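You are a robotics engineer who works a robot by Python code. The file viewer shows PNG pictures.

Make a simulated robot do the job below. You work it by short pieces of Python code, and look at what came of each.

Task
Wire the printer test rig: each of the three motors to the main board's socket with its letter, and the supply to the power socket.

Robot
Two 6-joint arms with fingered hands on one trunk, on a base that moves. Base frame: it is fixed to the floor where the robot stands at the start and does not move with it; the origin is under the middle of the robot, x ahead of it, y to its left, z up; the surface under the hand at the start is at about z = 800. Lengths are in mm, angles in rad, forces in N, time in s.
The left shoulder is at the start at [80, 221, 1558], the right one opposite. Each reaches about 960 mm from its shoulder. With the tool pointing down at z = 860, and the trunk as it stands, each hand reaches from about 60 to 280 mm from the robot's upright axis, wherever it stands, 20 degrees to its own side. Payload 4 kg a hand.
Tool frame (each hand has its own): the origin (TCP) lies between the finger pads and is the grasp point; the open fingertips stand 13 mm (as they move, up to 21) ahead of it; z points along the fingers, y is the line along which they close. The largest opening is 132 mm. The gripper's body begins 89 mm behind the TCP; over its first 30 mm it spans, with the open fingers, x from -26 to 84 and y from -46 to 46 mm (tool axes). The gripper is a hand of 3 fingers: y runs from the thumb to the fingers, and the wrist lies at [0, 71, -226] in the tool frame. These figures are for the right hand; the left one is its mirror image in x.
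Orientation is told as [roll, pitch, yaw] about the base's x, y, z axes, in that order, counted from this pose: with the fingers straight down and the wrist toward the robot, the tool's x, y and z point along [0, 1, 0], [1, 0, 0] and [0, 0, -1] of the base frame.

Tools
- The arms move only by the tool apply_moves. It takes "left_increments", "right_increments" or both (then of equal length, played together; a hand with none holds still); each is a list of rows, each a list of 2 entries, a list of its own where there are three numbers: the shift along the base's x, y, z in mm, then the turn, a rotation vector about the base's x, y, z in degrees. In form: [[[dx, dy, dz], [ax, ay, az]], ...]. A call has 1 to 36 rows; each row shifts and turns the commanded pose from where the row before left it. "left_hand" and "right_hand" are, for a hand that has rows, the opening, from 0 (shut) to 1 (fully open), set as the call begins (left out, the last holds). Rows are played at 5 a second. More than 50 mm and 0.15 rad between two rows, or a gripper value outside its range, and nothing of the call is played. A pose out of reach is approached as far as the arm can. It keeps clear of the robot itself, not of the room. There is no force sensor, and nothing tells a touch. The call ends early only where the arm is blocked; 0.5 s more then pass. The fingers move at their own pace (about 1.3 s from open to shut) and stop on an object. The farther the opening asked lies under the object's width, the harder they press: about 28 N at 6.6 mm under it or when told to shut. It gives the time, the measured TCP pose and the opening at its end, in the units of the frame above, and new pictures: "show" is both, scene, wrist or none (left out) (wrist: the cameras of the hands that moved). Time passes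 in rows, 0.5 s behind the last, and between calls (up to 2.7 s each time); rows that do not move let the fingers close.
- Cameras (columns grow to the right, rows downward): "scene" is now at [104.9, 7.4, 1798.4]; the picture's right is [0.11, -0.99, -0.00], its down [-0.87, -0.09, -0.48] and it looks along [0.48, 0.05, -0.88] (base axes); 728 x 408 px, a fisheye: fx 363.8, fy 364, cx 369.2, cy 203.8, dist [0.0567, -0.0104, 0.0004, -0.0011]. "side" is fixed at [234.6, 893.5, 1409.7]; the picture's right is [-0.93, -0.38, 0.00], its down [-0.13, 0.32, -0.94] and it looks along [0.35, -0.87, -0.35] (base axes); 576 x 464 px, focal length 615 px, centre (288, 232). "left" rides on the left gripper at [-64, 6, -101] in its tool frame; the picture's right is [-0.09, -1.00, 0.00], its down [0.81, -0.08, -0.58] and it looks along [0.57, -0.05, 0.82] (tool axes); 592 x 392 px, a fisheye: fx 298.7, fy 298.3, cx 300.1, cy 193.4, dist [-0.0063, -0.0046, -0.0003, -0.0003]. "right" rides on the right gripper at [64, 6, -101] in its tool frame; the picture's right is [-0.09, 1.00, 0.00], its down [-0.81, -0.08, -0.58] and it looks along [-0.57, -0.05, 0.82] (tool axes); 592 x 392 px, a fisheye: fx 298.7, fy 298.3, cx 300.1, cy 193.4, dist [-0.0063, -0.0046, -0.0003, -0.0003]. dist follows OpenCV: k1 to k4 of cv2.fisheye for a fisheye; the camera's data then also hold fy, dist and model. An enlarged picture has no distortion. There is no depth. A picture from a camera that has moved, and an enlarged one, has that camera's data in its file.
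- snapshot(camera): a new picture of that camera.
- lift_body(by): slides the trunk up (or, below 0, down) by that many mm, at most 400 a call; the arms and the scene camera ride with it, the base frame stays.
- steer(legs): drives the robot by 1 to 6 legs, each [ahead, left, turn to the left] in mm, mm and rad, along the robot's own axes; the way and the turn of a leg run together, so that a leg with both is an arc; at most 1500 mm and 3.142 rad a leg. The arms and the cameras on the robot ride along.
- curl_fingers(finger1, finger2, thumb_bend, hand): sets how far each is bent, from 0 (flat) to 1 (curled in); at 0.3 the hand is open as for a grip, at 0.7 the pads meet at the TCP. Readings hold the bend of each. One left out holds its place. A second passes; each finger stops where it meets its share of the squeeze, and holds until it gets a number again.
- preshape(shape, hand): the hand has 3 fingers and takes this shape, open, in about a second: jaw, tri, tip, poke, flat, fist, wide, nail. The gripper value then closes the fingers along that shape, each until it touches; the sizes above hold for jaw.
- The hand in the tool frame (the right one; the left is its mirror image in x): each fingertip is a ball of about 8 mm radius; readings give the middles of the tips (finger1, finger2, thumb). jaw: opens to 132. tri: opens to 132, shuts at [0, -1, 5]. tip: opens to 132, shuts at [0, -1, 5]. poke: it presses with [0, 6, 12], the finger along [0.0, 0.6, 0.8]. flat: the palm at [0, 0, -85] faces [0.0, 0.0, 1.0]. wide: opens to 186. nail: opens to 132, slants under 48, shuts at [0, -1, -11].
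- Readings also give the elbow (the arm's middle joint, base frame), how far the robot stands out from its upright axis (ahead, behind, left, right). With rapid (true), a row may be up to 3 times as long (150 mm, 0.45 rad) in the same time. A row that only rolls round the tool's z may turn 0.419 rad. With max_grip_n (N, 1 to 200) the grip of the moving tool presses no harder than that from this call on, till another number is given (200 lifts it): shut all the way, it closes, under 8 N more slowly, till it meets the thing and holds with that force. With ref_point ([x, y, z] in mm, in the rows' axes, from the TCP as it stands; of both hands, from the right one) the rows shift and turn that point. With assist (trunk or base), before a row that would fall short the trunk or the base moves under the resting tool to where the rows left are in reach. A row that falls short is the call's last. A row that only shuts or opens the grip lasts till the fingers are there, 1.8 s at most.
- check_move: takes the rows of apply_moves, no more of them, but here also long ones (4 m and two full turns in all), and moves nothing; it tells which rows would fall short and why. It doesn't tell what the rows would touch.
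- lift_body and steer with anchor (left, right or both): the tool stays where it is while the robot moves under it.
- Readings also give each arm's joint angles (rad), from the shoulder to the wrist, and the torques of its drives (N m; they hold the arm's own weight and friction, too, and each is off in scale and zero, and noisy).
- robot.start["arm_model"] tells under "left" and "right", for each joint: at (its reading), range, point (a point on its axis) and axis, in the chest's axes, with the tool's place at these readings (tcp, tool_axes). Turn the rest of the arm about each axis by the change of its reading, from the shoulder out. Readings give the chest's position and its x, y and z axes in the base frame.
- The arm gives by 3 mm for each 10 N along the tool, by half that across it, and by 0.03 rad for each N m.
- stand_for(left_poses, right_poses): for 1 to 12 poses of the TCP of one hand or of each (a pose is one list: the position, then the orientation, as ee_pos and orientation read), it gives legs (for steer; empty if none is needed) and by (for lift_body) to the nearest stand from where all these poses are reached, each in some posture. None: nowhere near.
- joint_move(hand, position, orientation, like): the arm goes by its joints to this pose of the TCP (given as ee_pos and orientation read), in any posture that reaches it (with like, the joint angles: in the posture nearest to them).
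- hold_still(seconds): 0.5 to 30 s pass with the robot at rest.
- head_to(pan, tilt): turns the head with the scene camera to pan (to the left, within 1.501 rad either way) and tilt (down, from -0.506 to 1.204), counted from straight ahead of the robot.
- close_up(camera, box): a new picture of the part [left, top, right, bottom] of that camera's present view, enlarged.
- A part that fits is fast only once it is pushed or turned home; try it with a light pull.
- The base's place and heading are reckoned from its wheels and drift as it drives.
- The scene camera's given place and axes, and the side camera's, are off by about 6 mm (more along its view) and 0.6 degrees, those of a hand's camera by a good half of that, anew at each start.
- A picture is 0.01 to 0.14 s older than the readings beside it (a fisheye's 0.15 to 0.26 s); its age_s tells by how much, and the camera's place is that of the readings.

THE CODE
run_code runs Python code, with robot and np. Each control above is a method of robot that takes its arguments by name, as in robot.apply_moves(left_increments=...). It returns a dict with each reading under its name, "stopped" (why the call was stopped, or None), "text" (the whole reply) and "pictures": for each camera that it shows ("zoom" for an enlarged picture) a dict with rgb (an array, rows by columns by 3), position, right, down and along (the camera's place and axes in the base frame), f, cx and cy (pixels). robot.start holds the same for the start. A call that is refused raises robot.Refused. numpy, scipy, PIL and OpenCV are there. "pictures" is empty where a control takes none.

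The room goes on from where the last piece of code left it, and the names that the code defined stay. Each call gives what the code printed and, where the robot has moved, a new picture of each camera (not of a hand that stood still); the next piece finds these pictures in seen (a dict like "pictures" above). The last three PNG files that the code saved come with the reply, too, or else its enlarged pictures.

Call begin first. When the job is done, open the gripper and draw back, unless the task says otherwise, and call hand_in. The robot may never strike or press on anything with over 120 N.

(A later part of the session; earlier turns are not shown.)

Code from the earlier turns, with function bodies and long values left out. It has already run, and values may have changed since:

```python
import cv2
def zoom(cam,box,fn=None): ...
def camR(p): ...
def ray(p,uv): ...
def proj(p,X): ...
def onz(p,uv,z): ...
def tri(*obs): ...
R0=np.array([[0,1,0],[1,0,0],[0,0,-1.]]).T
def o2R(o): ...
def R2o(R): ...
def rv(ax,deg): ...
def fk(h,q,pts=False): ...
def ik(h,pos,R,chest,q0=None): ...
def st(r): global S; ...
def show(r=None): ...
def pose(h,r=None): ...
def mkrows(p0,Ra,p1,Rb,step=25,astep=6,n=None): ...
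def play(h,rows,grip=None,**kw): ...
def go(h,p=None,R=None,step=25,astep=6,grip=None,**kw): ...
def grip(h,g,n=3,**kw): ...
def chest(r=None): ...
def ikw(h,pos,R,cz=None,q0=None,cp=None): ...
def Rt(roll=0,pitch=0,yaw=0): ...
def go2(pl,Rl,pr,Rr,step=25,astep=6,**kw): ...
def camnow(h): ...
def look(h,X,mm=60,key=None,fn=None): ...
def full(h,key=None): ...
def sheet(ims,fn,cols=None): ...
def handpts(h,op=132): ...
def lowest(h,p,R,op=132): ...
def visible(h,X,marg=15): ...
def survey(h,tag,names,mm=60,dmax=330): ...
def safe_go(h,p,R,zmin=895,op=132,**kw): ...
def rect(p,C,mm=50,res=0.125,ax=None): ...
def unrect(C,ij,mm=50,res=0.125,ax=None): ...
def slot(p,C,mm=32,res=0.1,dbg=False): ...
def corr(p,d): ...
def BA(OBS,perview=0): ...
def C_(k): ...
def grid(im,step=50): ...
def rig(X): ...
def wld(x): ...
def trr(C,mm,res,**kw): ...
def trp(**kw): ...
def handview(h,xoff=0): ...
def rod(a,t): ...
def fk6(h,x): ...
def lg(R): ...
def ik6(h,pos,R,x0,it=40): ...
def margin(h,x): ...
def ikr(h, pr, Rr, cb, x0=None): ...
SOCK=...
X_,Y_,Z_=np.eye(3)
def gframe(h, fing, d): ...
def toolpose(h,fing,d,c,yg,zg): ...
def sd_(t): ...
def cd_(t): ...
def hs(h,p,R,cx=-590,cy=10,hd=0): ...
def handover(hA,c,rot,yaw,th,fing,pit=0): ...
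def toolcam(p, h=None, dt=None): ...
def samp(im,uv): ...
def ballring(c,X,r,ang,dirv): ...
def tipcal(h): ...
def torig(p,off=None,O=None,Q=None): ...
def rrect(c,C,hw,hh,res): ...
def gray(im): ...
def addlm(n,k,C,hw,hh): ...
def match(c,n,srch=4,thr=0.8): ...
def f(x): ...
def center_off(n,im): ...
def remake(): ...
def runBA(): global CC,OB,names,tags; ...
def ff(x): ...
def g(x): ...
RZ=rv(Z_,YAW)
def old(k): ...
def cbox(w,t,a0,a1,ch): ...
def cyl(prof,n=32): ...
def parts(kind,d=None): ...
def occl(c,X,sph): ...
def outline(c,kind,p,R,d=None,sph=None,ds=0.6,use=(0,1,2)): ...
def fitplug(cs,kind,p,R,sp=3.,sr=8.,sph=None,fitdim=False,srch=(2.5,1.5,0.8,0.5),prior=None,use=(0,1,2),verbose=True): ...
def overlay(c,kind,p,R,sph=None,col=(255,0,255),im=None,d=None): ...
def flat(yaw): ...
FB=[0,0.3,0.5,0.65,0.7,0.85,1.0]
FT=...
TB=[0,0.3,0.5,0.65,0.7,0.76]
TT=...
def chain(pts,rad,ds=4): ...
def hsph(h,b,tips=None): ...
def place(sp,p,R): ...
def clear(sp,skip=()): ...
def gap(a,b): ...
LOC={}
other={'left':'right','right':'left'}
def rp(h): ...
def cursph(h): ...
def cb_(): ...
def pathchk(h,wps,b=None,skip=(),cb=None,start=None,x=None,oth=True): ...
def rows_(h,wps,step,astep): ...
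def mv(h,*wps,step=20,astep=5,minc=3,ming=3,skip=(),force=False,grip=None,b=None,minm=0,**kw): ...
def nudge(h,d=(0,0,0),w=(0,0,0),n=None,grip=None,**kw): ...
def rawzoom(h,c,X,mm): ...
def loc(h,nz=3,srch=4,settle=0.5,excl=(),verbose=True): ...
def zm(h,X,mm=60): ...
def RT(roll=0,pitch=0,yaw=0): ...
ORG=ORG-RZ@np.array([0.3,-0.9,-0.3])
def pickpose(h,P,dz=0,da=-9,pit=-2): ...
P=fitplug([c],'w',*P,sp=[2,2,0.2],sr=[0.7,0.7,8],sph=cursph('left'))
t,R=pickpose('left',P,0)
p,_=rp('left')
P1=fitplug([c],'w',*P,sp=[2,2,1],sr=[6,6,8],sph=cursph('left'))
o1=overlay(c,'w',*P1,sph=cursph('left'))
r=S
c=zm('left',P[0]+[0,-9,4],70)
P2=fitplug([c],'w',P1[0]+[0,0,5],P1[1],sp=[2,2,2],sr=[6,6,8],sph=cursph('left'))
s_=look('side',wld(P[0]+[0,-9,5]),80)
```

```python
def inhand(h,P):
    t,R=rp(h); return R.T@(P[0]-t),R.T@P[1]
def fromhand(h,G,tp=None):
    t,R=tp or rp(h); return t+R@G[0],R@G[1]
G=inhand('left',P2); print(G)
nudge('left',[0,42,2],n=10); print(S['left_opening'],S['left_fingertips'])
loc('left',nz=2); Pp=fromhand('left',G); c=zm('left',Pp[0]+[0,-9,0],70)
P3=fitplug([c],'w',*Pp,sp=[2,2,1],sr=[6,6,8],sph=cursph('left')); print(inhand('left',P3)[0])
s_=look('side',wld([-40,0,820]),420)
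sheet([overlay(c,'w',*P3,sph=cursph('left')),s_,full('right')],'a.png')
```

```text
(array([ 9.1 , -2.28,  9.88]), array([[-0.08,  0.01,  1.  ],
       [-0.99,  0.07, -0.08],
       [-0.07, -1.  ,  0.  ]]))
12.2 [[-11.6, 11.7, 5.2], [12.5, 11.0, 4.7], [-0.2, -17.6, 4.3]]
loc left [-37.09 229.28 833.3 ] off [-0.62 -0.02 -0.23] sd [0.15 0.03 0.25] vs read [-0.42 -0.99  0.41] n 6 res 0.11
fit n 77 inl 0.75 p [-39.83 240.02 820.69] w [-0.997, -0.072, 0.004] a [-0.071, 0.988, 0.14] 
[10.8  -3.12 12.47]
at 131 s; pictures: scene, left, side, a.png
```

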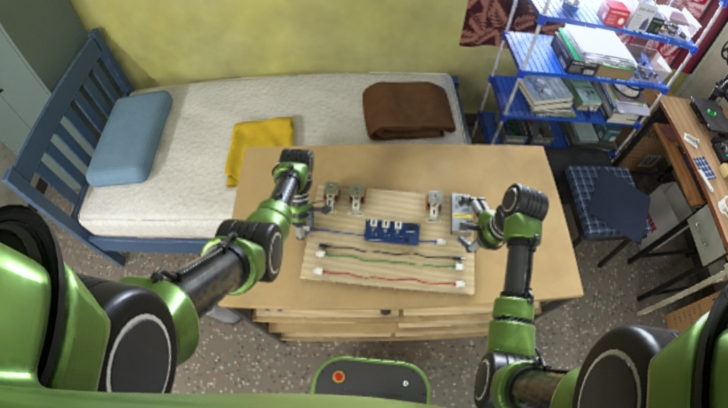

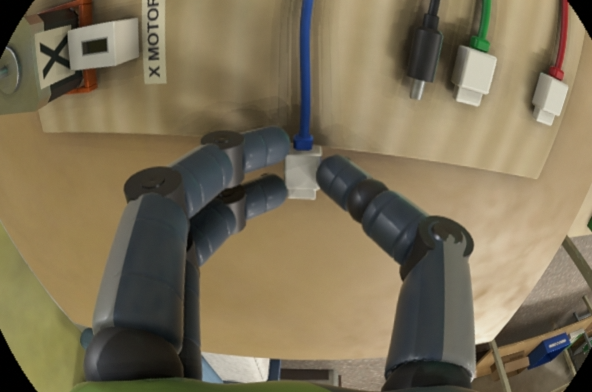

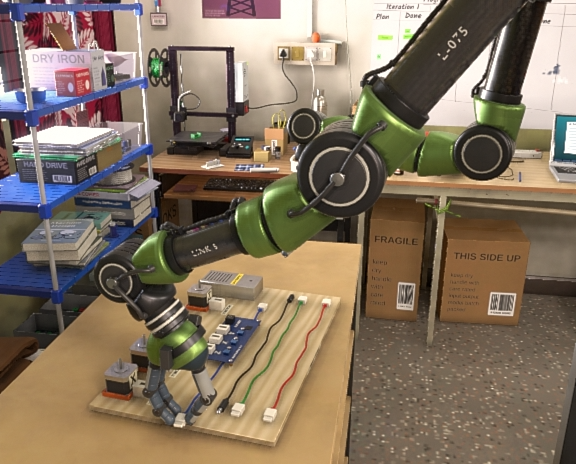

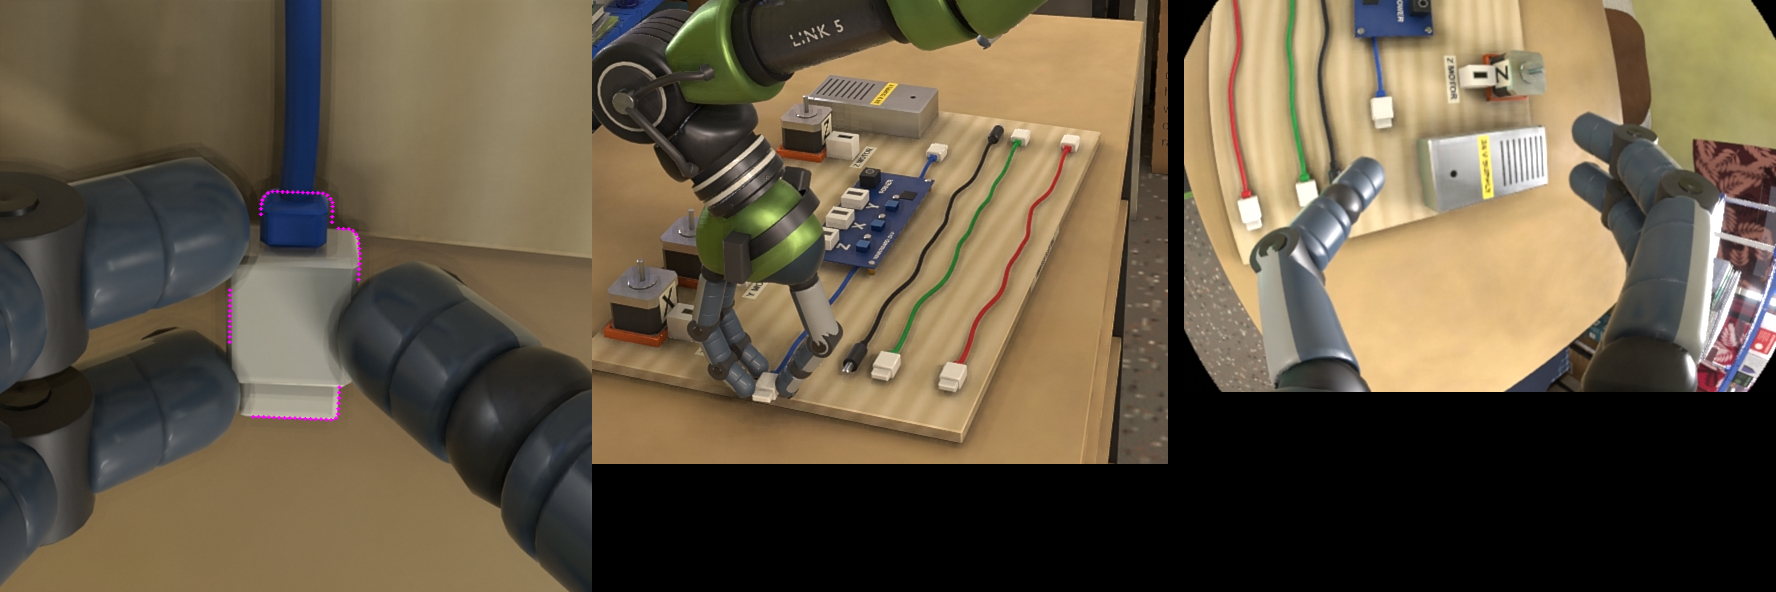

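```python
def bendfor(y,thumb=False):
    return float(np.interp(-abs(y),[-75,-41.6,-17.6,-9] if thumb else [-74.2,-41.4,-16.3,-8],[0.3,0.5,0.65,0.7]))
def Bbends(fing,d,op,idle):
    dy=np.sqrt((d+16)**2-144)/2+op; bf=bendfor(dy-0.5); bt=bendfor(dy+0.5,True)
    return [bf,idle,bt] if fing==1 else [idle,bf,bt]
def Bpose(hB,P,fing,th,sw,stt,a0=-11.5,d=10,psi=0):
    # P plug pose; approach runs along sw*w; stt*t points from B's thumb to its finger
    p,R=P; R=R@rv(Z_,psi); w,t,a=R.T
    return toolpose(hB,fing,d,p+a*a0,stt*t,cd_(th)*a+sd_(th)*sw*w)
def plugsph(P,kind='w'):
    p,R=P
    if kind=='w': q=[(x,0,z,5) for x in(-3,3) for z in (-13,-9,-5)]+[(x,0,4.5,2.3) for x in(-4.2,0,4.2)]+[(0,0,-21,3.5)]
    else: q=[(0,0,z,6) for z in(-16,-11,-6)]+[(0,0,z,2.5) for z in(2,6.6)]+[(0,0,-25,3.1)]
    return place(np.array(q,float),p,R)
GA=(np.array([9.1,-2,9.9]),np.array([[0,0,1.],[-1,0,0],[0,-1,0]]))
spA=hsph('left',[0.68,0.68,0.655])
INS=(lambda n,flip=1:(SOCK[n],np.array([-X_*flip,Y_*flip,-Z_]).T))
for fing,idle in [(1,1.0),(2,0.3),(2,0.45)]:
    for th in [30,40,50,60,70]:
        o=[]
        for op in [0,4]:
            sB=hsph('right',Bbends(fing,10,op,idle)); T=Bpose('right',GA,fing,th,-1,-1)
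            o.append(round(min(gap(spA,place(sB,T[0]-T[1][:,2]*k,T[1])) for k in [0,5,10,20,40]),1))
        sB=hsph('right',Bbends(fing,10,1,idle))
        print(fing,idle,th,'gap',o,[(n,clear(place(sB,*Bpose('right',INS(n),fing,th,-1,-1)))) for n in ['bZ','mX','mY']],clear(place(hsph('left',Bbends(fing,10,1,idle)),*Bpose('left',INS('mZ'),fing,th,-1,1))))
```

```text
1 1.0 30 gap [-1.8, 1.0] [('bZ', (3.6, 'bZ')), ('mX', (3.6, 'mX')), ('mY', (3.6, 'mY'))] (3.6, 'mZ')
1 1.0 40 gap [-2.7, 0.5] [('bZ', (3.5, 'bZ')), ('mX', (3.5, 'mX')), ('mY', (3.5, 'mY'))] (3.5, 'mZ')
1 1.0 50 gap [-4.2, -1.2] [('bZ', (2.9, 'bX')), ('mX', (3.4, 'mX')), ('mY', (3.4, 'mY'))] (3.4, 'mZ')
1 1.0 60 gap [-6.0, -3.0] [('bZ', (0.8, 'bX')), ('mX', (3.3, 'mX')), ('mY', (3.4, 'mY'))] (3.4, 'mZ')
1 1.0 70 gap [-8.2, -6.1] [('bZ', (-3.8, 'pcb')), ('mX', (3.3, 'mX')), ('mY', (3.1, 'bZ'))] (3.3, 'mZ')
2 0.3 30 gap [-3.1, -3.4] [('bZ', (3.4, 'bZ')), ('mX', (3.4, 'mX')), ('mY', (3.4, 'mY'))] (3.4, 'mZ')
2 0.3 40 gap [-4.9, -5.4] [('bZ', (3.2, 'bZ')), ('mX', (3.2, 'mX')), ('mY', (3.2, 'mY'))] (3.2, 'mZ')
2 0.3 50 gap [-8.7, -9.5] [('bZ', (3.0, 'bZ')), ('mX', (2.9, 'mX')), ('mY', (3.0, 'mY'))] (3.0, 'mZ')
2 0.3 60 gap [-13.7, -14.7] [('bZ', (2.8, 'bZ')), ('mX', (2.7, 'mX')), ('mY', (2.8, 'mY'))] (0.4, 'sup')
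2 0.3 70 gap [-18.8, -19.5] [('bZ', (2.6, 'bZ')), ('mX', (2.5, 'mX')), ('mY', (2.6, 'mY'))] (-2.5, 'sup')
2 0.45 30 gap [-3.1, -3.4] [('bZ', (3.4, 'bZ')), ('mX', (3.4, 'mX')), ('mY', (3.4, 'mY'))] (3.4, 'mZ')
2 0.45 40 gap [-4.9, -5.4] [('bZ', (3.2, 'bZ')), ('mX', (3.2, 'mX')), ('mY', (3.2, 'mY'))] (3.2, 'mZ')
2 0.45 50 gap [-8.7, -9.5] [('bZ', (3.0, 'bZ')), ('mX', (2.9, 'mX')), ('mY', (3.0, 'mY'))] (3.0, 'mZ')
2 0.45 60 gap [-13.7, -14.7] [('bZ', (2.8, 'bZ')), ('mX', (2.7, 'mX')), ('mY', (2.8, 'mY'))] (0.4, 'sup')
2 0.45 70 gap [-18.8, -19.5] [('bZ', (2.6, 'bZ')), ('mX', (2.5, 'mX')), ('mY', (2.6, 'mY'))] (-2.5, 'sup')
at 131 s; pictures: none, as the robot has not moved
```

```python
def Bpose(hB,P,fing,th,sw,stt,a0=-11.5,d=10,psi=0,w0=0):
    p,R=P; R=R@rv(Z_,psi); w,t,a=R.T
    return toolpose(hB,fing,d,p+a*a0+w*w0,stt*t,cd_(th)*a+sd_(th)*sw*w)
spA=hsph('left',[0.68,0.68,0.655],[[-12,12,5.2],[12,11.2,4.8],[0,-17,4.2]])
res=[]
for fing,idle in [(1,1.0),(2,0.3),(2,1.0),(1,0.3)]:
  for sw in [-1,1]:
    for stt in [-1,1]:
      row=[]
      for th in [20,30,40,50,60]:
        best=(-99,)
        for w0 in [-3,-1.5,0,1.5]:
          for a0 in [-10,-11.5,-13]:
            T=Bpose('right',GA,fing,th,sw,stt,a0=a0,w0=w0)
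            g=min(gap(spA,place(hsph('right',Bbends(fing,10,op,idle)),T[0]-T[1][:,2]*k,T[1])) for op,k in [(0,0),(4,0),(4,8),(4,20)])
            best=max(best,(round(g,1),w0,a0))
        row.append(best)
      print(fing,idle,'sw',sw,'stt',stt,row)
```

```text
1 1.0 sw -1 stt -1 [(0.2, -1.5, -10), (0.1, -1.5, -10), (0.1, -1.5, -11.5), (-0.3, -1.5, -13), (-2.1, 0, -13)]
1 1.0 sw -1 stt 1 [(1.4, -1.5, -10), (1.4, -1.5, -10), (1.4, -1.5, -10), (1.3, -1.5, -11.5), (-0.1, -1.5, -13)]
1 1.0 sw 1 stt -1 [(-1.6, 1.5, -13), (-4.0, 1.5, -13), (-10.2, 1.5, -13), (-17.0, 1.5, -13), (-17.4, -3, -10)]
1 1.0 sw 1 stt 1 [(-1.0, 1.5, -13), (-4.9, 1.5, -13), (-10.5, 1.5, -13), (-17.2, 1.5, -13), (-16.1, -3, -10)]
2 0.3 sw -1 stt -1 [(-0.0, -3, -11.5), (-0.6, -3, -13), (-2.3, -3, -13), (-7.1, -3, -13), (-13.1, -3, -13)]
2 0.3 sw -1 stt 1 [(-9.4, 1.5, -10), (-6.7, 1.5, -10), (-6.6, 0, -13), (-8.5, -3, -13), (-14.2, -3, -13)]
2 0.3 sw 1 stt -1 [(-0.3, -1.5, -10), (-0.8, 0, -13), (-2.2, 1.5, -13), (-5.0, 1.5, -13), (-7.8, 1.5, -13)]
2 0.3 sw 1 stt 1 [(0.8, -1.5, -13), (-0.4, -1.5, -13), (-1.7, 1.5, -13), (-4.1, 1.5, -13), (-6.4, 1.5, -13)]
2 1.0 sw -1 stt -1 [(-0.0, -3, -11.5), (-0.6, -3, -13), (-2.3, -3, -13), (-7.1, -3, -13), (-13.1, -3, -13)]
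2 1.0 sw -1 stt 1 [(0.4, -3, -11.5), (-1.1, -3, -13), (-4.3, -3, -13), (-8.5, -3, -13), (-14.2, -3, -13)]
2 1.0 sw 1 stt -1 [(-0.3, -1.5, -13), (-3.6, -1.5, -13), (-7.8, -3, -13), (-10.2, -3, -13), (-10.5, -1.5, -11.5)]
2 1.0 sw 1 stt 1 [(0.8, -1.5, -13), (-0.4, -1.5, -13), (-1.7, 1.5, -13), (-4.1, 1.5, -13), (-6.4, 1.5, -13)]
1 0.3 sw -1 stt -1 [(0.2, -1.5, -10), (0.1, -1.5, -10), (0.1, -1.5, -11.5), (0.2, -3, -10), (-0.9, -1.5, -13)]
1 0.3 sw -1 stt 1 [(-5.9, -3, -13), (-0.5, -3, -13), (1.4, -1.5, -10), (1.3, -1.5, -11.5), (-0.1, -1.5, -13)]
1 0.3 sw 1 stt -1 [(-1.6, 1.5, -13), (-4.0, 1.5, -13), (-10.2, 1.5, -13), (-17.0, 1.5, -13), (-17.4, -3, -10)]
1 0.3 sw 1 stt 1 [(-8.9, -3, -10), (-9.2, -3, -11.5), (-11.3, 0, -13), (-17.2, 1.5, -13), (-16.1, -3, -10)]
at 131 s; pictures: none, as the robot has not moved
```

```python
def armsph(h,x,cb):
    _,_,P,_=fk6(h,x); C=rv(Z_,cb[3]); P=P@C.T+cb[:3]
    return np.array(chain(P[[1,2,4]],[65,62,52],30))
def HO(hA,G,c,rot,yaw,pit,th=35,fing=1,w0=-1.5,a0=-11,d=10):
    s=1 if hA=='left' else -1; hB=other[hA]
    RA=rv(Z_,yaw*s)@rv(Y_,pit)@rv(X_,-rot*s)@R0; pA=np.array(c,float)-RA@(G[0]-9*G[1][:,2])
    P=fromhand(hA,G,(pA,RA)); sw=np.sign(P[1][:,0]@RA[:,1]); stt=np.sign(P[1][:,1]@RA[:,2])
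    return (pA,RA),Bpose(hB,P,fing,th,sw,stt,a0=a0,w0=-w0*sw,d=d),P
def HOscore(hA,G,c,rot,yaw,pit,cb,**kw):
    A,B,P=HO(hA,G,c,rot,yaw,pit,**kw); hB=other[hA]
    xa,ma=ikr(hA,*A,cb); xb,mb=ikr(hB,*B,cb); sa=place(hsph(hA,[0.68,0.68,0.655]),*A); sb=place(hsph(hB,Bbends(1,10,4,1.0)),*B)
    Aa=armsph(hA,xa,cb); Ab=armsph(hB,xb,cb)
    return np.round([ma,mb,clear(np.vstack([sa,Aa]))[0],clear(np.vstack([sb,Ab]))[0],min(gap(Aa,np.vstack([sb,Ab])),gap(Ab,sa))],2),xa,xb
cb=cb_(); print(cb)
for rot in [45,60,75,90]:
    for yaw in [20,35,50]:
        for pit in [0,-15,-30]:
            s_,xa,xb=HOscore('left',GA,[-40,130,885],rot,yaw,pit,cb)
            if min(s_[:2])>0.05: print(rot,yaw,pit,s_,xa,xb)
for n in ['bZ','mX','mY','bX']: print(n,[round(float(ikr('right',*Bpose('right',INS(n),1,35,-1,-1),np.r_[cb[:2],z,cb[3]])[1]),2) for z in [1440,1480,1510,1540]])
```

```text
[-567.37   -5.08 1539.79    0.23]
45 20 0 [  0.09   0.47  59.9   43.4  151.34] [ 0.2   0.35  0.88  0.73 -1.92 -0.15] [-0.4   0.22  0.77  2.19 -0.96  0.75]
60 20 0 [  0.16   0.72  57.    53.3  149.95] [ 0.28  0.49  0.48  0.82 -1.85 -0.5 ] [-0.46  0.13  1.02  1.91 -0.71  0.87]
60 20 -15 [  0.22   0.52  60.8   46.4  151.34] [ 0.27  0.28  0.87  0.8  -1.79 -0.55] [-0.47  0.16  0.82  2.27 -0.91  0.33]
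60 35 0 [  0.23   0.54  57.    53.2  151.34] [ 0.3   0.23  0.9   1.01 -1.78 -0.24] [-0.36  0.26  0.84  1.73 -1.04  0.91]
60 35 -15 [  0.36   0.28  60.8   45.1  151.34] [ 0.27  0.1   1.12  0.93 -1.64 -0.34] [-0.35  0.32  0.58  1.98 -1.22  0.44]
60 50 0 [  0.43   0.13  57.    52.   151.34] [ 0.28  0.05  1.13  1.14 -1.58 -0.07] [-0.31  0.51  0.43  1.62 -1.33  0.77]
75 20 -30 [  0.25   0.34  49.6   48.6  149.61] [ 0.33  0.38  0.55  0.85 -1.64 -1.08] [-0.58  0.17  0.71  2.53 -0.91 -0.26]
75 35 -15 [  0.34   0.62  58.5   56.4  151.35] [ 0.34  0.25  0.73  1.05 -1.66 -0.73] [-0.43  0.16  0.92  1.84 -0.93  0.48]
75 35 -30 [  0.47   0.24  49.6   46.5  151.35] [ 0.32  0.14  0.92  0.99 -1.53 -0.85] [-0.42  0.28  0.54  2.14 -1.18 -0.05]
75 50 0 [  0.4    0.57  54.7   61.   151.34] [ 0.34  0.13  0.82  1.3  -1.6  -0.47] [-0.37  0.31  0.87  1.41 -1.17  0.89]
75 50 -15 [  0.54   0.39  58.5   55.1  151.35] [ 0.31  0.04  1.    1.2  -1.47 -0.57] [-0.33  0.32  0.69  1.66 -1.25  0.46]
90 50 -30 [  0.36   0.35  32.1   47.8  151.36] [ 0.34  0.18  0.66  1.26 -1.43 -1.14] [-0.39  0.26  0.65  1.87 -1.16 -0.05]
bZ [0.73, 0.83, 0.92, 0.77]
mX [0.21, 0.21, 0.17, -0.95]
mY [0.63, 0.73, 0.58, 0.36]
bX [0.91, 1.06, 0.98, 0.84]
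at 131 s; pictures: none, as the robot has not moved
```

```python
r=grip('left',0.0,n=2,max_grip_n=12); print(r['left_opening'],r['left_fingertips'])
A1,_,_=HO('left',GA,[-40,190,860],25,15,-8)
mv('left',A1,step=8,astep=3); print(S['left_opening'],S['left_fingertips'])
def hz(h,X=(0,0,5),mm=70):
    # enlarged view in the hand's own frame
    p=full(h); c=toolcam(p); return toolcam(rawzoom(h,c,np.array(X,float),mm))
c=hz('left',(0,0,8)); s_=look('side',wld([-40,120,850]),260)
sheet([overlay(c,'w',*G),s_],'a.png')
```

```text
11.9 [[-11.6, 11.7, 5.2], [12.5, 11.0, 4.7], [-0.2, -17.6, 4.3]]
mv left margin 0.108 clear (12.1, 'rig') gap 320.4 err [-0.65 -0.62 -1.11] 0.3
11.9 [[-11.6, 11.7, 5.2], [12.5, 11.0, 4.7], [-0.2, -17.6, 4.3]]
at 134 s; pictures: scene, left, side, a.png
```

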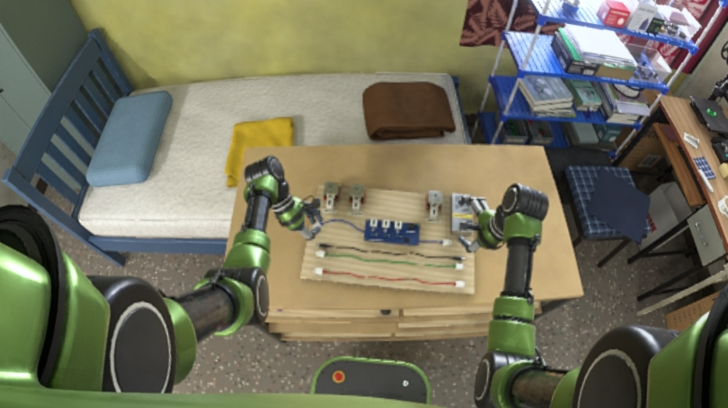

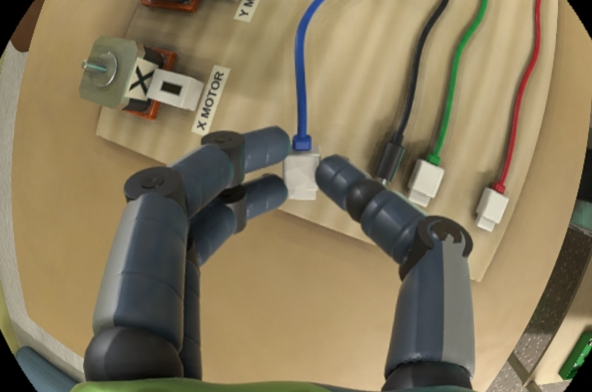

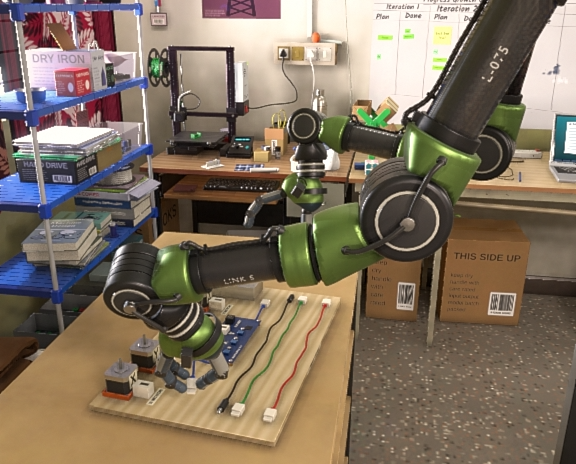

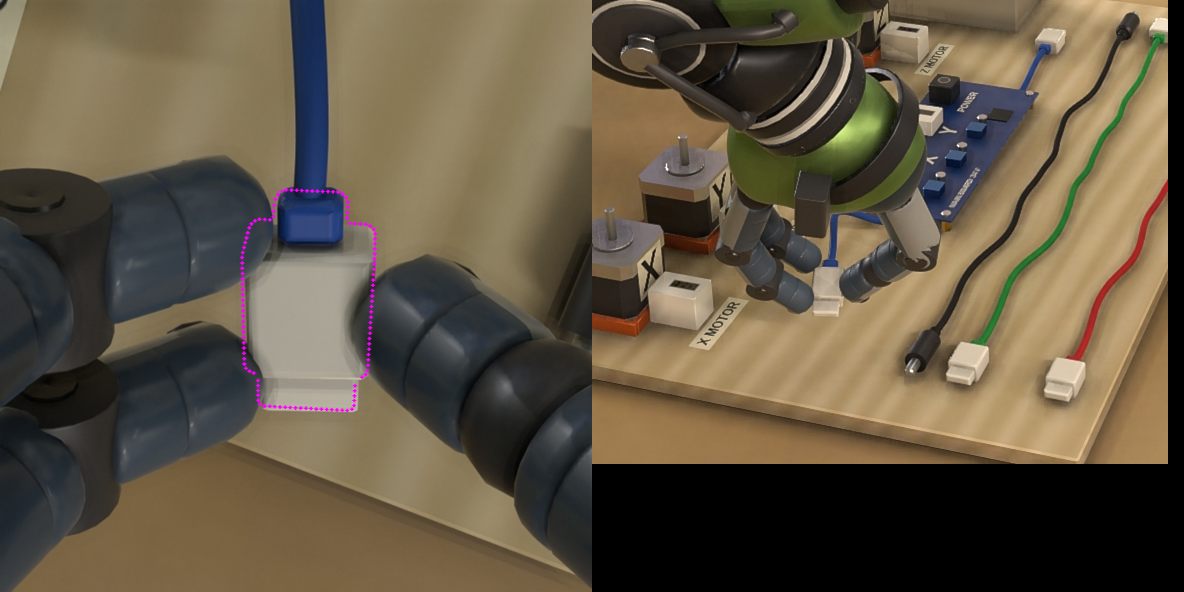

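```python
def curl(h,b,settle=0):
    r=st(robot.curl_fingers(finger1=b[0],finger2=b[1],thumb_bend=b[2],hand=h) if None not in b else robot.curl_fingers(hand=h,**{k:v for k,v in zip(['finger1','finger2','thumb_bend'],b) if v is not None}))
    if settle: r=st(robot.hold_still(seconds=settle))
    print('curl',h,r[h+'_bend'],r[h+'_fingertips']); return r
print(HOscore('left',GA,[-40,145,885],60,35,-10,cb_())[0])
A,B,P=HO('left',GA,[-40,145,885],60,35,-10)
mv('left',A,step=8,astep=3)
curl('right',[0.4,1.0,0.4],1.0); curl('right',Bbends(1,10,6,1.0),0.5)
pre=(B[0]-B[1][:,2]*70,B[1]); print(B,pathchk('right',[pre]))
c=hz('left',(0,0,8)); s_=look('side',wld([-40,120,850]),260)
sheet([overlay(c,'w',*G),s_],'a.png')
```

```text
[  0.29   0.36  59.5   50.8  151.34]
mv left margin 0.131 clear (41.9, 'rig') gap 322.1 err [0.28 1.76 0.28] 0.3
curl right [0.4, 0.99, 0.4] [[12.2, 57.0, 5.6], [-12.3, -21.9, -42.1], [0.1, -58.0, 4.6]]
curl right [0.64, 1.0, 0.64] [[11.8, 17.6, 4.9], [-12.2, -21.6, -44.5], [0.4, -18.9, 3.9]]
(array([-45.69, 141.99, 887.86]), array([[ 0.94,  0.11,  0.33],
       [-0.18, -0.66,  0.73],
       [ 0.3 , -0.74, -0.6 ]])) (0.101, (78.1, 'chips'), 44.5, array([-0.28,  0.07,  1.13,  1.77, -1.15,  0.86]))
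at 142 s; pictures: scene, right, left, side, a.png
```

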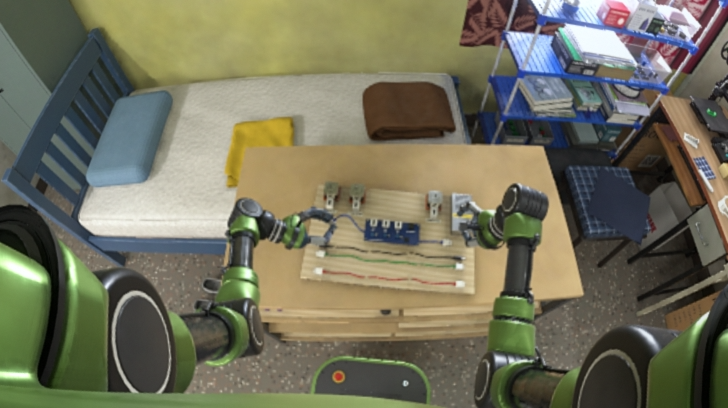

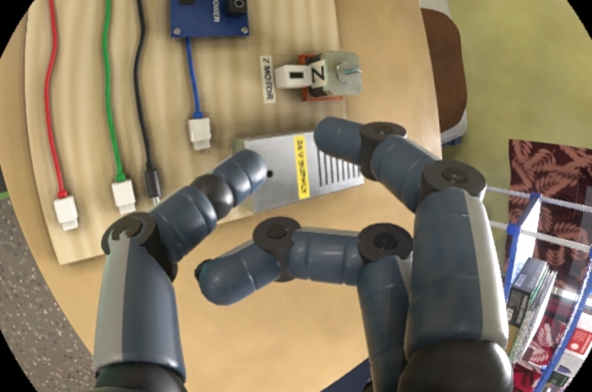

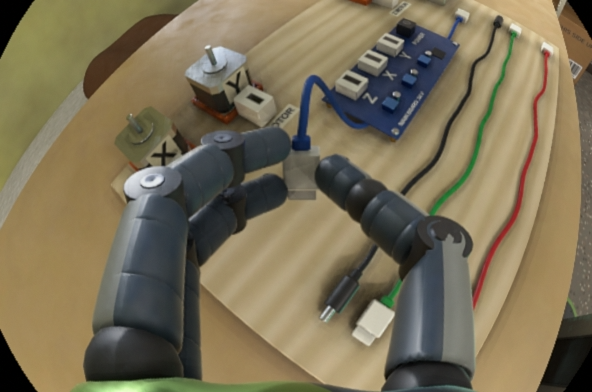

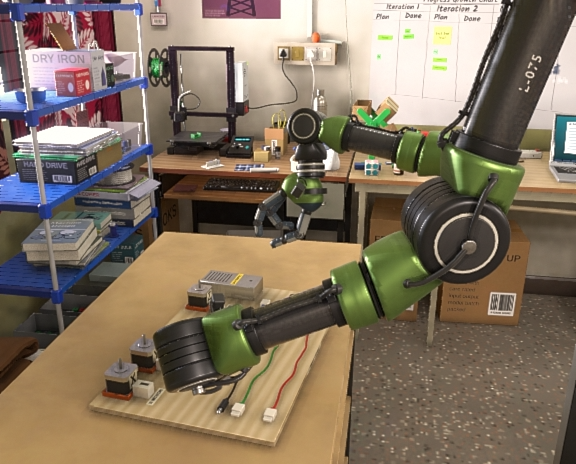

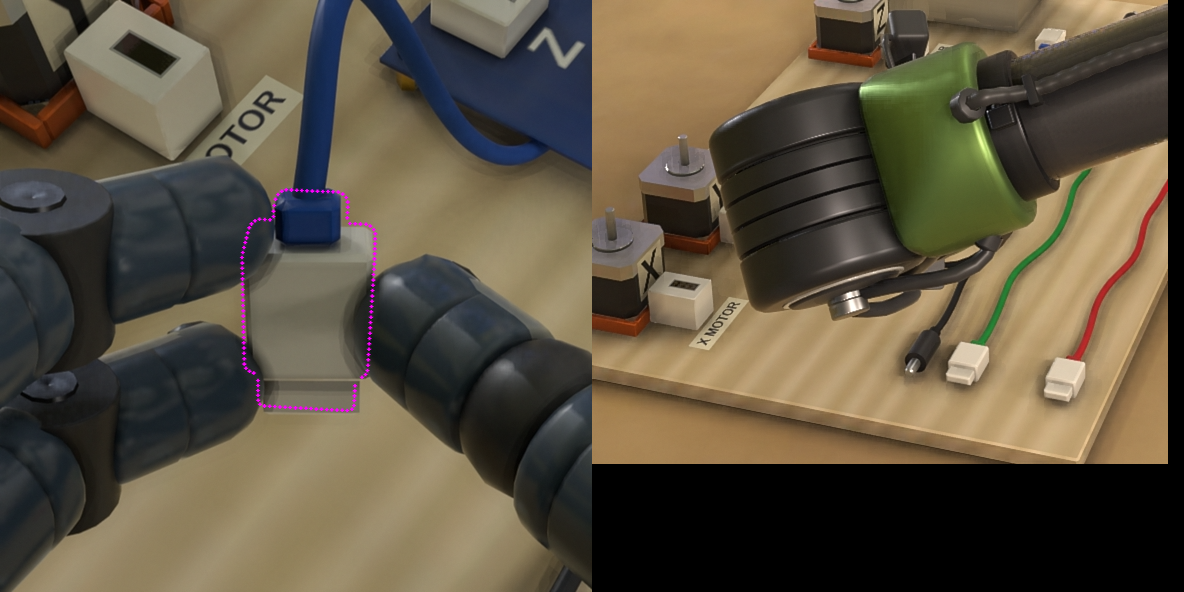

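```python
curl('right',Bbends(1,10,8,1.0))
pre=(B[0]-B[1][:,2]*45,B[1]); hi=(B[0]-B[1][:,2]*110,B[1])
mv('right',hi,pre)
loc('left'); loc('right',settle=0)
def both(P,mm=65,kind='w',sp=2.5,sr=8,srch=(2.5,1.5,0.8,0.5),fn='a.png',hands=('left','right'),**kw):
    ctr=P[0]-8*P[1][:,2]; cs=[zm(h,ctr,mm) for h in hands]; sph=np.vstack([cursph('left'),cursph('right')])
    Q=fitplug(cs,kind,*P,sp=sp,sr=sr,sph=sph,srch=srch,**kw); both.cs=cs
    both.ims=[overlay(c,kind,*Q[:2],sph=sph) for c in cs]
    if fn: sheet(both.ims,fn)
    return Q
P=both(fromhand('left',G)); print(inhand('left',P))
```

```text
curl right [0.63, 1.0, 0.63] [[12.5, 19.8, 4.7], [-12.2, -21.6, -44.5], [0.9, -20.2, 4.1]]
mv right margin 0.082 clear (67.0, 'chips') gap 24.2 err [-1.87  1.35 -2.63] 0.5
loc left [-43.79 154.32 890.92] off [-0.19  0.19 -0.9 ] sd [0.14 0.16 0.18] vs read [-0.09 -0.25  0.33] n 9 res 0.45
loc right [-60.18 110.23 912.35] off [-0.03  0.78 -0.17] sd [0.05 0.03 0.09] vs read [ 1.98 -0.13  0.05] n 18 res 0.39
fit n 144 inl 0.76 p [-42.29 151.22 877.68] w [-0.806, -0.591, -0.028] a [-0.308, 0.46, -0.832] 
(array([ 9.51, -2.76,  9.44]), array([[-0.13, -0.06,  0.99],
       [-0.99,  0.06, -0.13],
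       [-0.05, -1.  , -0.07]]))
at 150 s; pictures: scene, right, side, a.png
```

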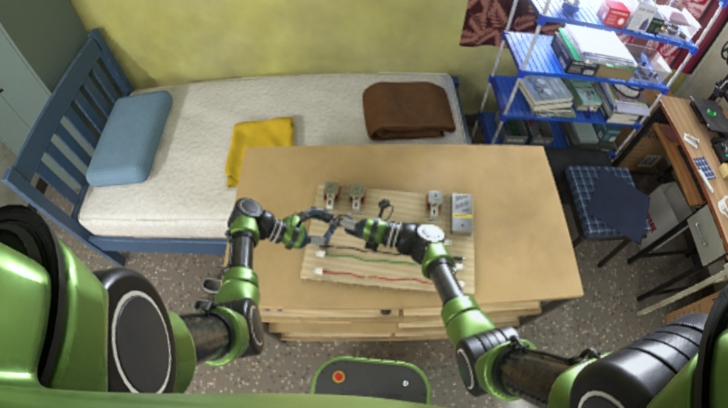

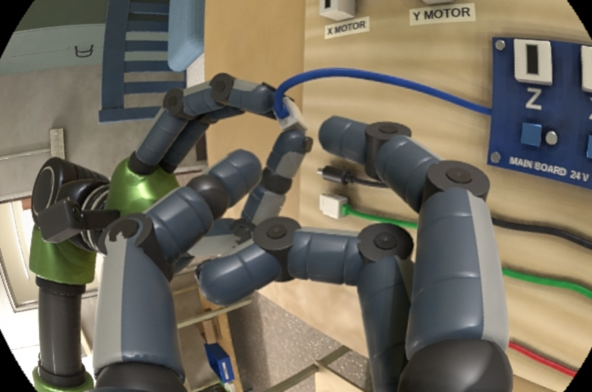

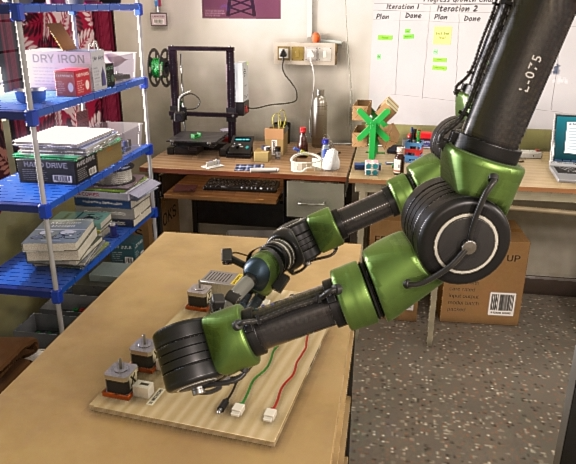

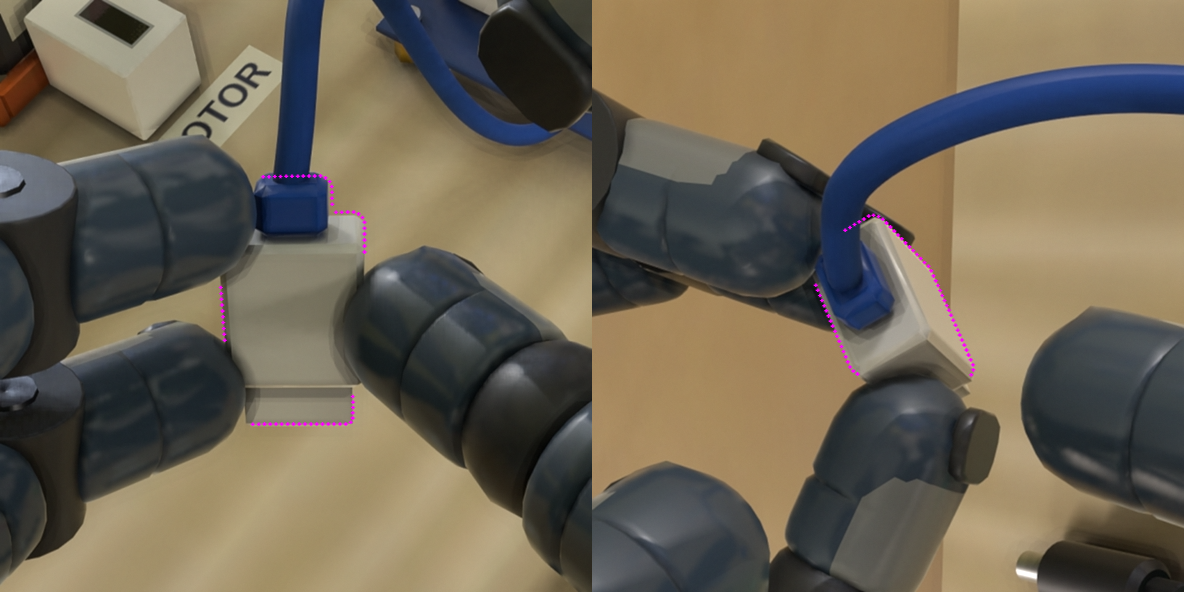

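```python
_hs=hsph
def hsph(h,b,tips=None):
    o=_hs(h,b,tips); s=1 if h=='right' else -1; ex=[]
    for i in range(3):
        B_,T=(FB,FT) if i<2 else (TB,TT); v=[np.interp(b[i],B_,T[:,k]) for k in range(6)]; x=[12*s,-12*s,0][i]
        tip=np.array(v[4:6]) if tips is None else np.array(tips[i][1:]); u=np.array(v[4:6])-v[2:4]; u/=np.linalg.norm(u); n=np.array([u[1],-u[0]])*(1 if i<2 else -1)
        q=tip+(u*5.5+n*6.0)*(1 if i<2 else 1.1); ex+=[(x-1.5,q[0],q[1],2.3),(x+1.5,q[0],q[1],2.3)]
    return np.vstack([o,ex])
G=inhand('left',P)
def Bfor(hA,P,th=35,w0=-1.5,a0=-11,fing=1,d=10):
    RA=rp(hA)[1]; sw=np.sign(P[1][:,0]@RA[:,1]); stt=np.sign(P[1][:,1]@RA[:,2])
    return Bpose(other[hA],P,fing,th,sw,stt,a0=a0,w0=-w0*sw,d=d)
sa=cursph('left')
for w0 in [-3,-1.5,0]:
  for a0 in [-10,-11.5]:
    T=Bfor('left',P,w0=w0,a0=a0)
    print(w0,a0,[round(gap(sa,place(hsph('right',Bbends(1,10,op,1.0)),T[0]-T[1][:,2]*k,T[1])),1) for op,k in [(-1,0),(4,0),(4,5),(4,10),(4,20),(6,0),(6,5),(6,10)]],[round(gap(plugsph(P),place(hsph('right',Bbends(1,10,op,1.0)),T[0]-T[1][:,2]*k,T[1])),1) for op,k in [(4,0),(4,5),(4,10)]])
curl('right',Bbends(1,10,5,1.0))
B=Bfor('left',P); mv('right',(B[0]-B[1][:,2]*14,B[1]),step=8,ming=1)
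loc('left'); loc('right',settle=0); P=both(fromhand('left',G),mm=80); G=inhand('left',P); print(G)
```

```text
-3 -10 [-2.1, -1.2, -1.7, -1.0, 4.3, -1.0, -1.2, -0.5] [2.5, 2.8, 3.8]
-3 -11.5 [-2.8, -1.9, -2.3, -1.1, 4.8, -1.8, -1.7, -0.6] [2.5, 3.1, 4.0]
-1.5 -10 [-1.1, -0.3, -0.8, 0.2, 5.6, 0.0, -0.4, 0.6] [2.5, 3.0, 4.0]
-1.5 -11.5 [-1.8, -1.2, -1.3, 0.1, 6.0, -0.8, -0.8, 0.5] [2.5, 3.3, 4.1]
0 -10 [-2.3, 0.5, 0.3, 1.4, 5.9, 0.8, 0.6, 1.7] [2.5, 2.8, 4.0]
0 -11.5 [-1.9, -0.4, -0.3, 1.3, 7.2, 0.0, 0.1, 1.6] [2.5, 3.2, 4.4]
curl right [0.65, 1.0, 0.65] [[11.9, 16.2, 4.7], [-12.2, -21.6, -44.5], [-0.8, -17.0, 3.4]]
mv right margin 0.502 clear (59.8, 'rig') gap 2.2 err [-1.63 -0.36  1.99] 0.3
loc left [-42.95 153.98 890.04] off [ 0.36  0.62 -0.06] sd [0.6  0.43 0.71] vs read [ 0.63 -0.68 -0.45] n 2 res 0.18
loc right [-48.11 134.06 899.7 ] off [-0.6   1.89 -0.69] sd [0.04 0.03 0.08] vs read [ 0.99  0.72 -0.59] n 12 res 0.36
fit n 60 inl 0.68 p [-42.91 150.37 874.18] w [-0.727, -0.683, 0.071] a [-0.345, 0.274, -0.898] 
(array([11.75, -4.69, 10.24]), array([[-0.28,  0.06,  0.96],
       [-0.96, -0.03, -0.28],
       [ 0.01, -1.  ,  0.07]]))
at 153 s; pictures: scene, right, left, side, a.png
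```

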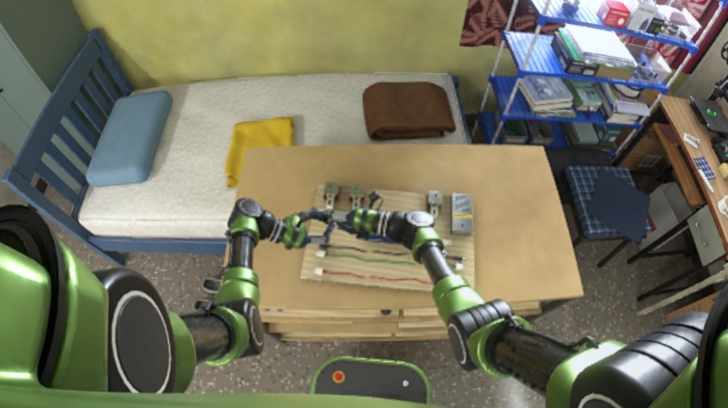

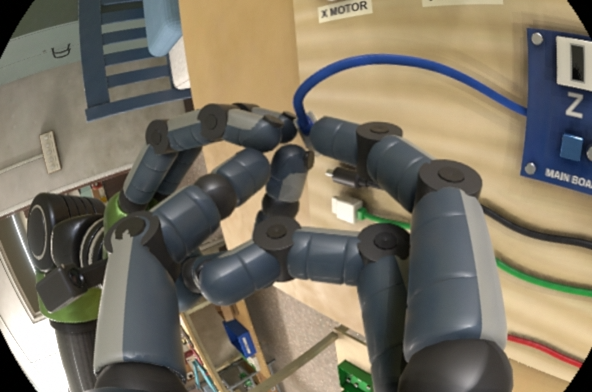

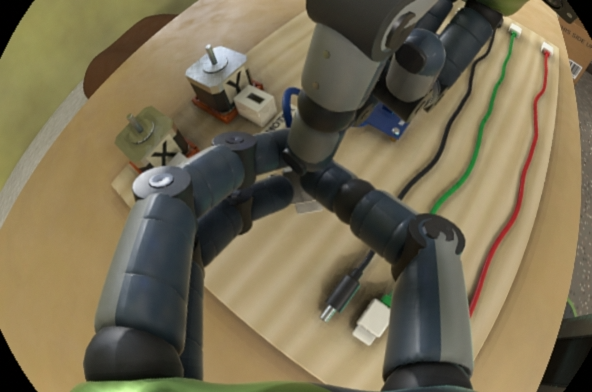

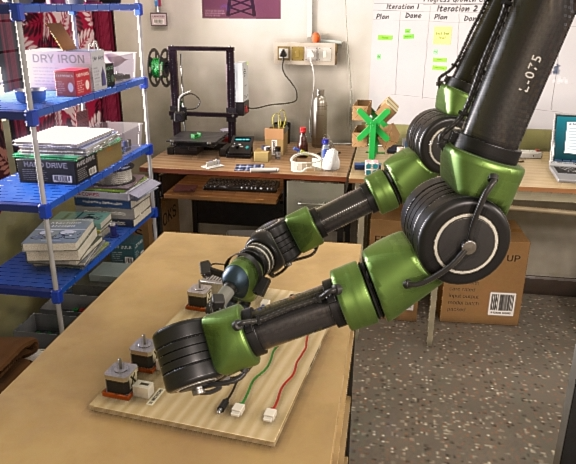

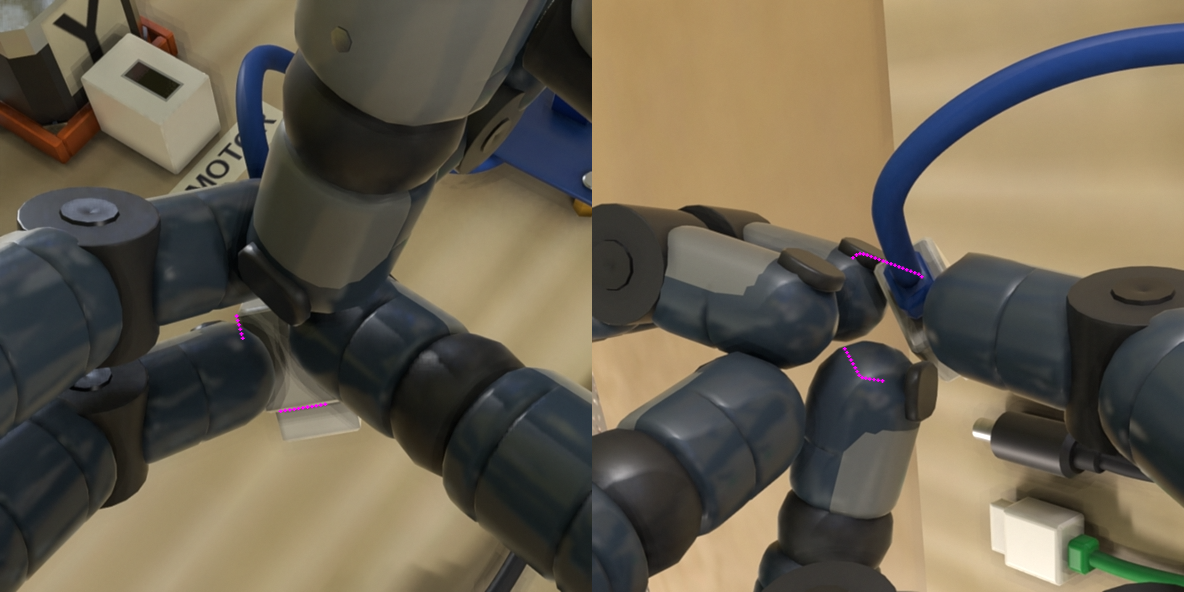

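```python
r=st(robot.hold_still(seconds=1.5)); print(r['left_opening'],r['left_fingertips'],r['right_fingertips'])
loc('left',settle=0); loc('right',settle=0)
sheet([zm('left',[-40,140,850],160),zm('right',[-40,140,850],160)],'a.png')
```

```text
7.0 [[-11.6, 3.7, 2.9], [12.6, 9.3, 5.6], [-0.6, -8.0, 0.7]] [[11.9, 16.2, 4.7], [-12.2, -21.6, -44.5], [-0.8, -17.0, 3.4]]
loc left [-42.73 153.98 890.11] off [ 0.4   0.71 -0.07] sd [0.6  0.44 0.72] vs read [ 0.55 -0.65 -0.38] n 2 res 0.2
loc right [-48.42 133.63 899.79] off [-0.67  1.65 -0.59] sd [0.04 0.03 0.08] vs read [ 0.9   0.47 -0.6 ] n 12 res 0.4
at 154 s; pictures: scene, side, a.png
```

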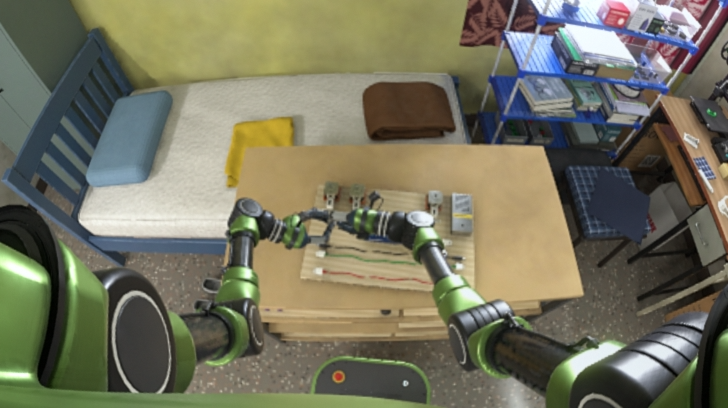

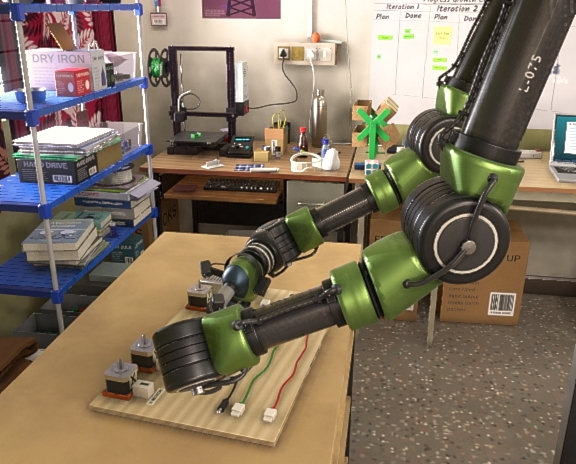

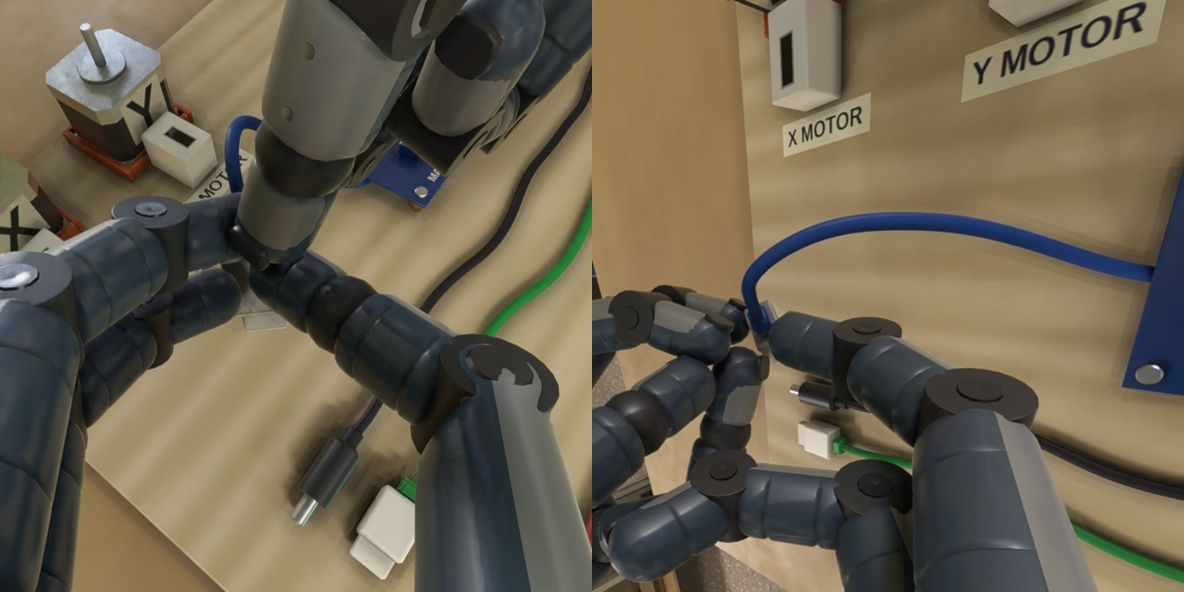

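```python
a=zm('left',[-40,145,880],45); b=zm('right',[-40,145,880],45)
sc_=torig(look('scene',wld([-40,145,880]),110))
sheet([a,b,cv2.resize(sc_['rgb'],(592,592))],'a.png')
for h in ['left','right']:
    t,R=rp(h); print(h,(np.array(S[h+'_fingertips'])@R.T+t))
print(P)
```

```text
left [[-36.18 148.41 899.21]
 [-34.14 161.74 878.17]
 [-48.71 148.71 888.93]]
right [[-35.57 124.18 886.69]
 [-70.09 118.35 943.29]
 [-48.71 147.8  909.81]]
(array([-42.91, 150.37, 874.18]), array([[-0.73, -0.59, -0.35],
       [-0.68,  0.68,  0.27],
       [ 0.07,  0.44, -0.9 ]]))
at 154 s; pictures: a.png
```

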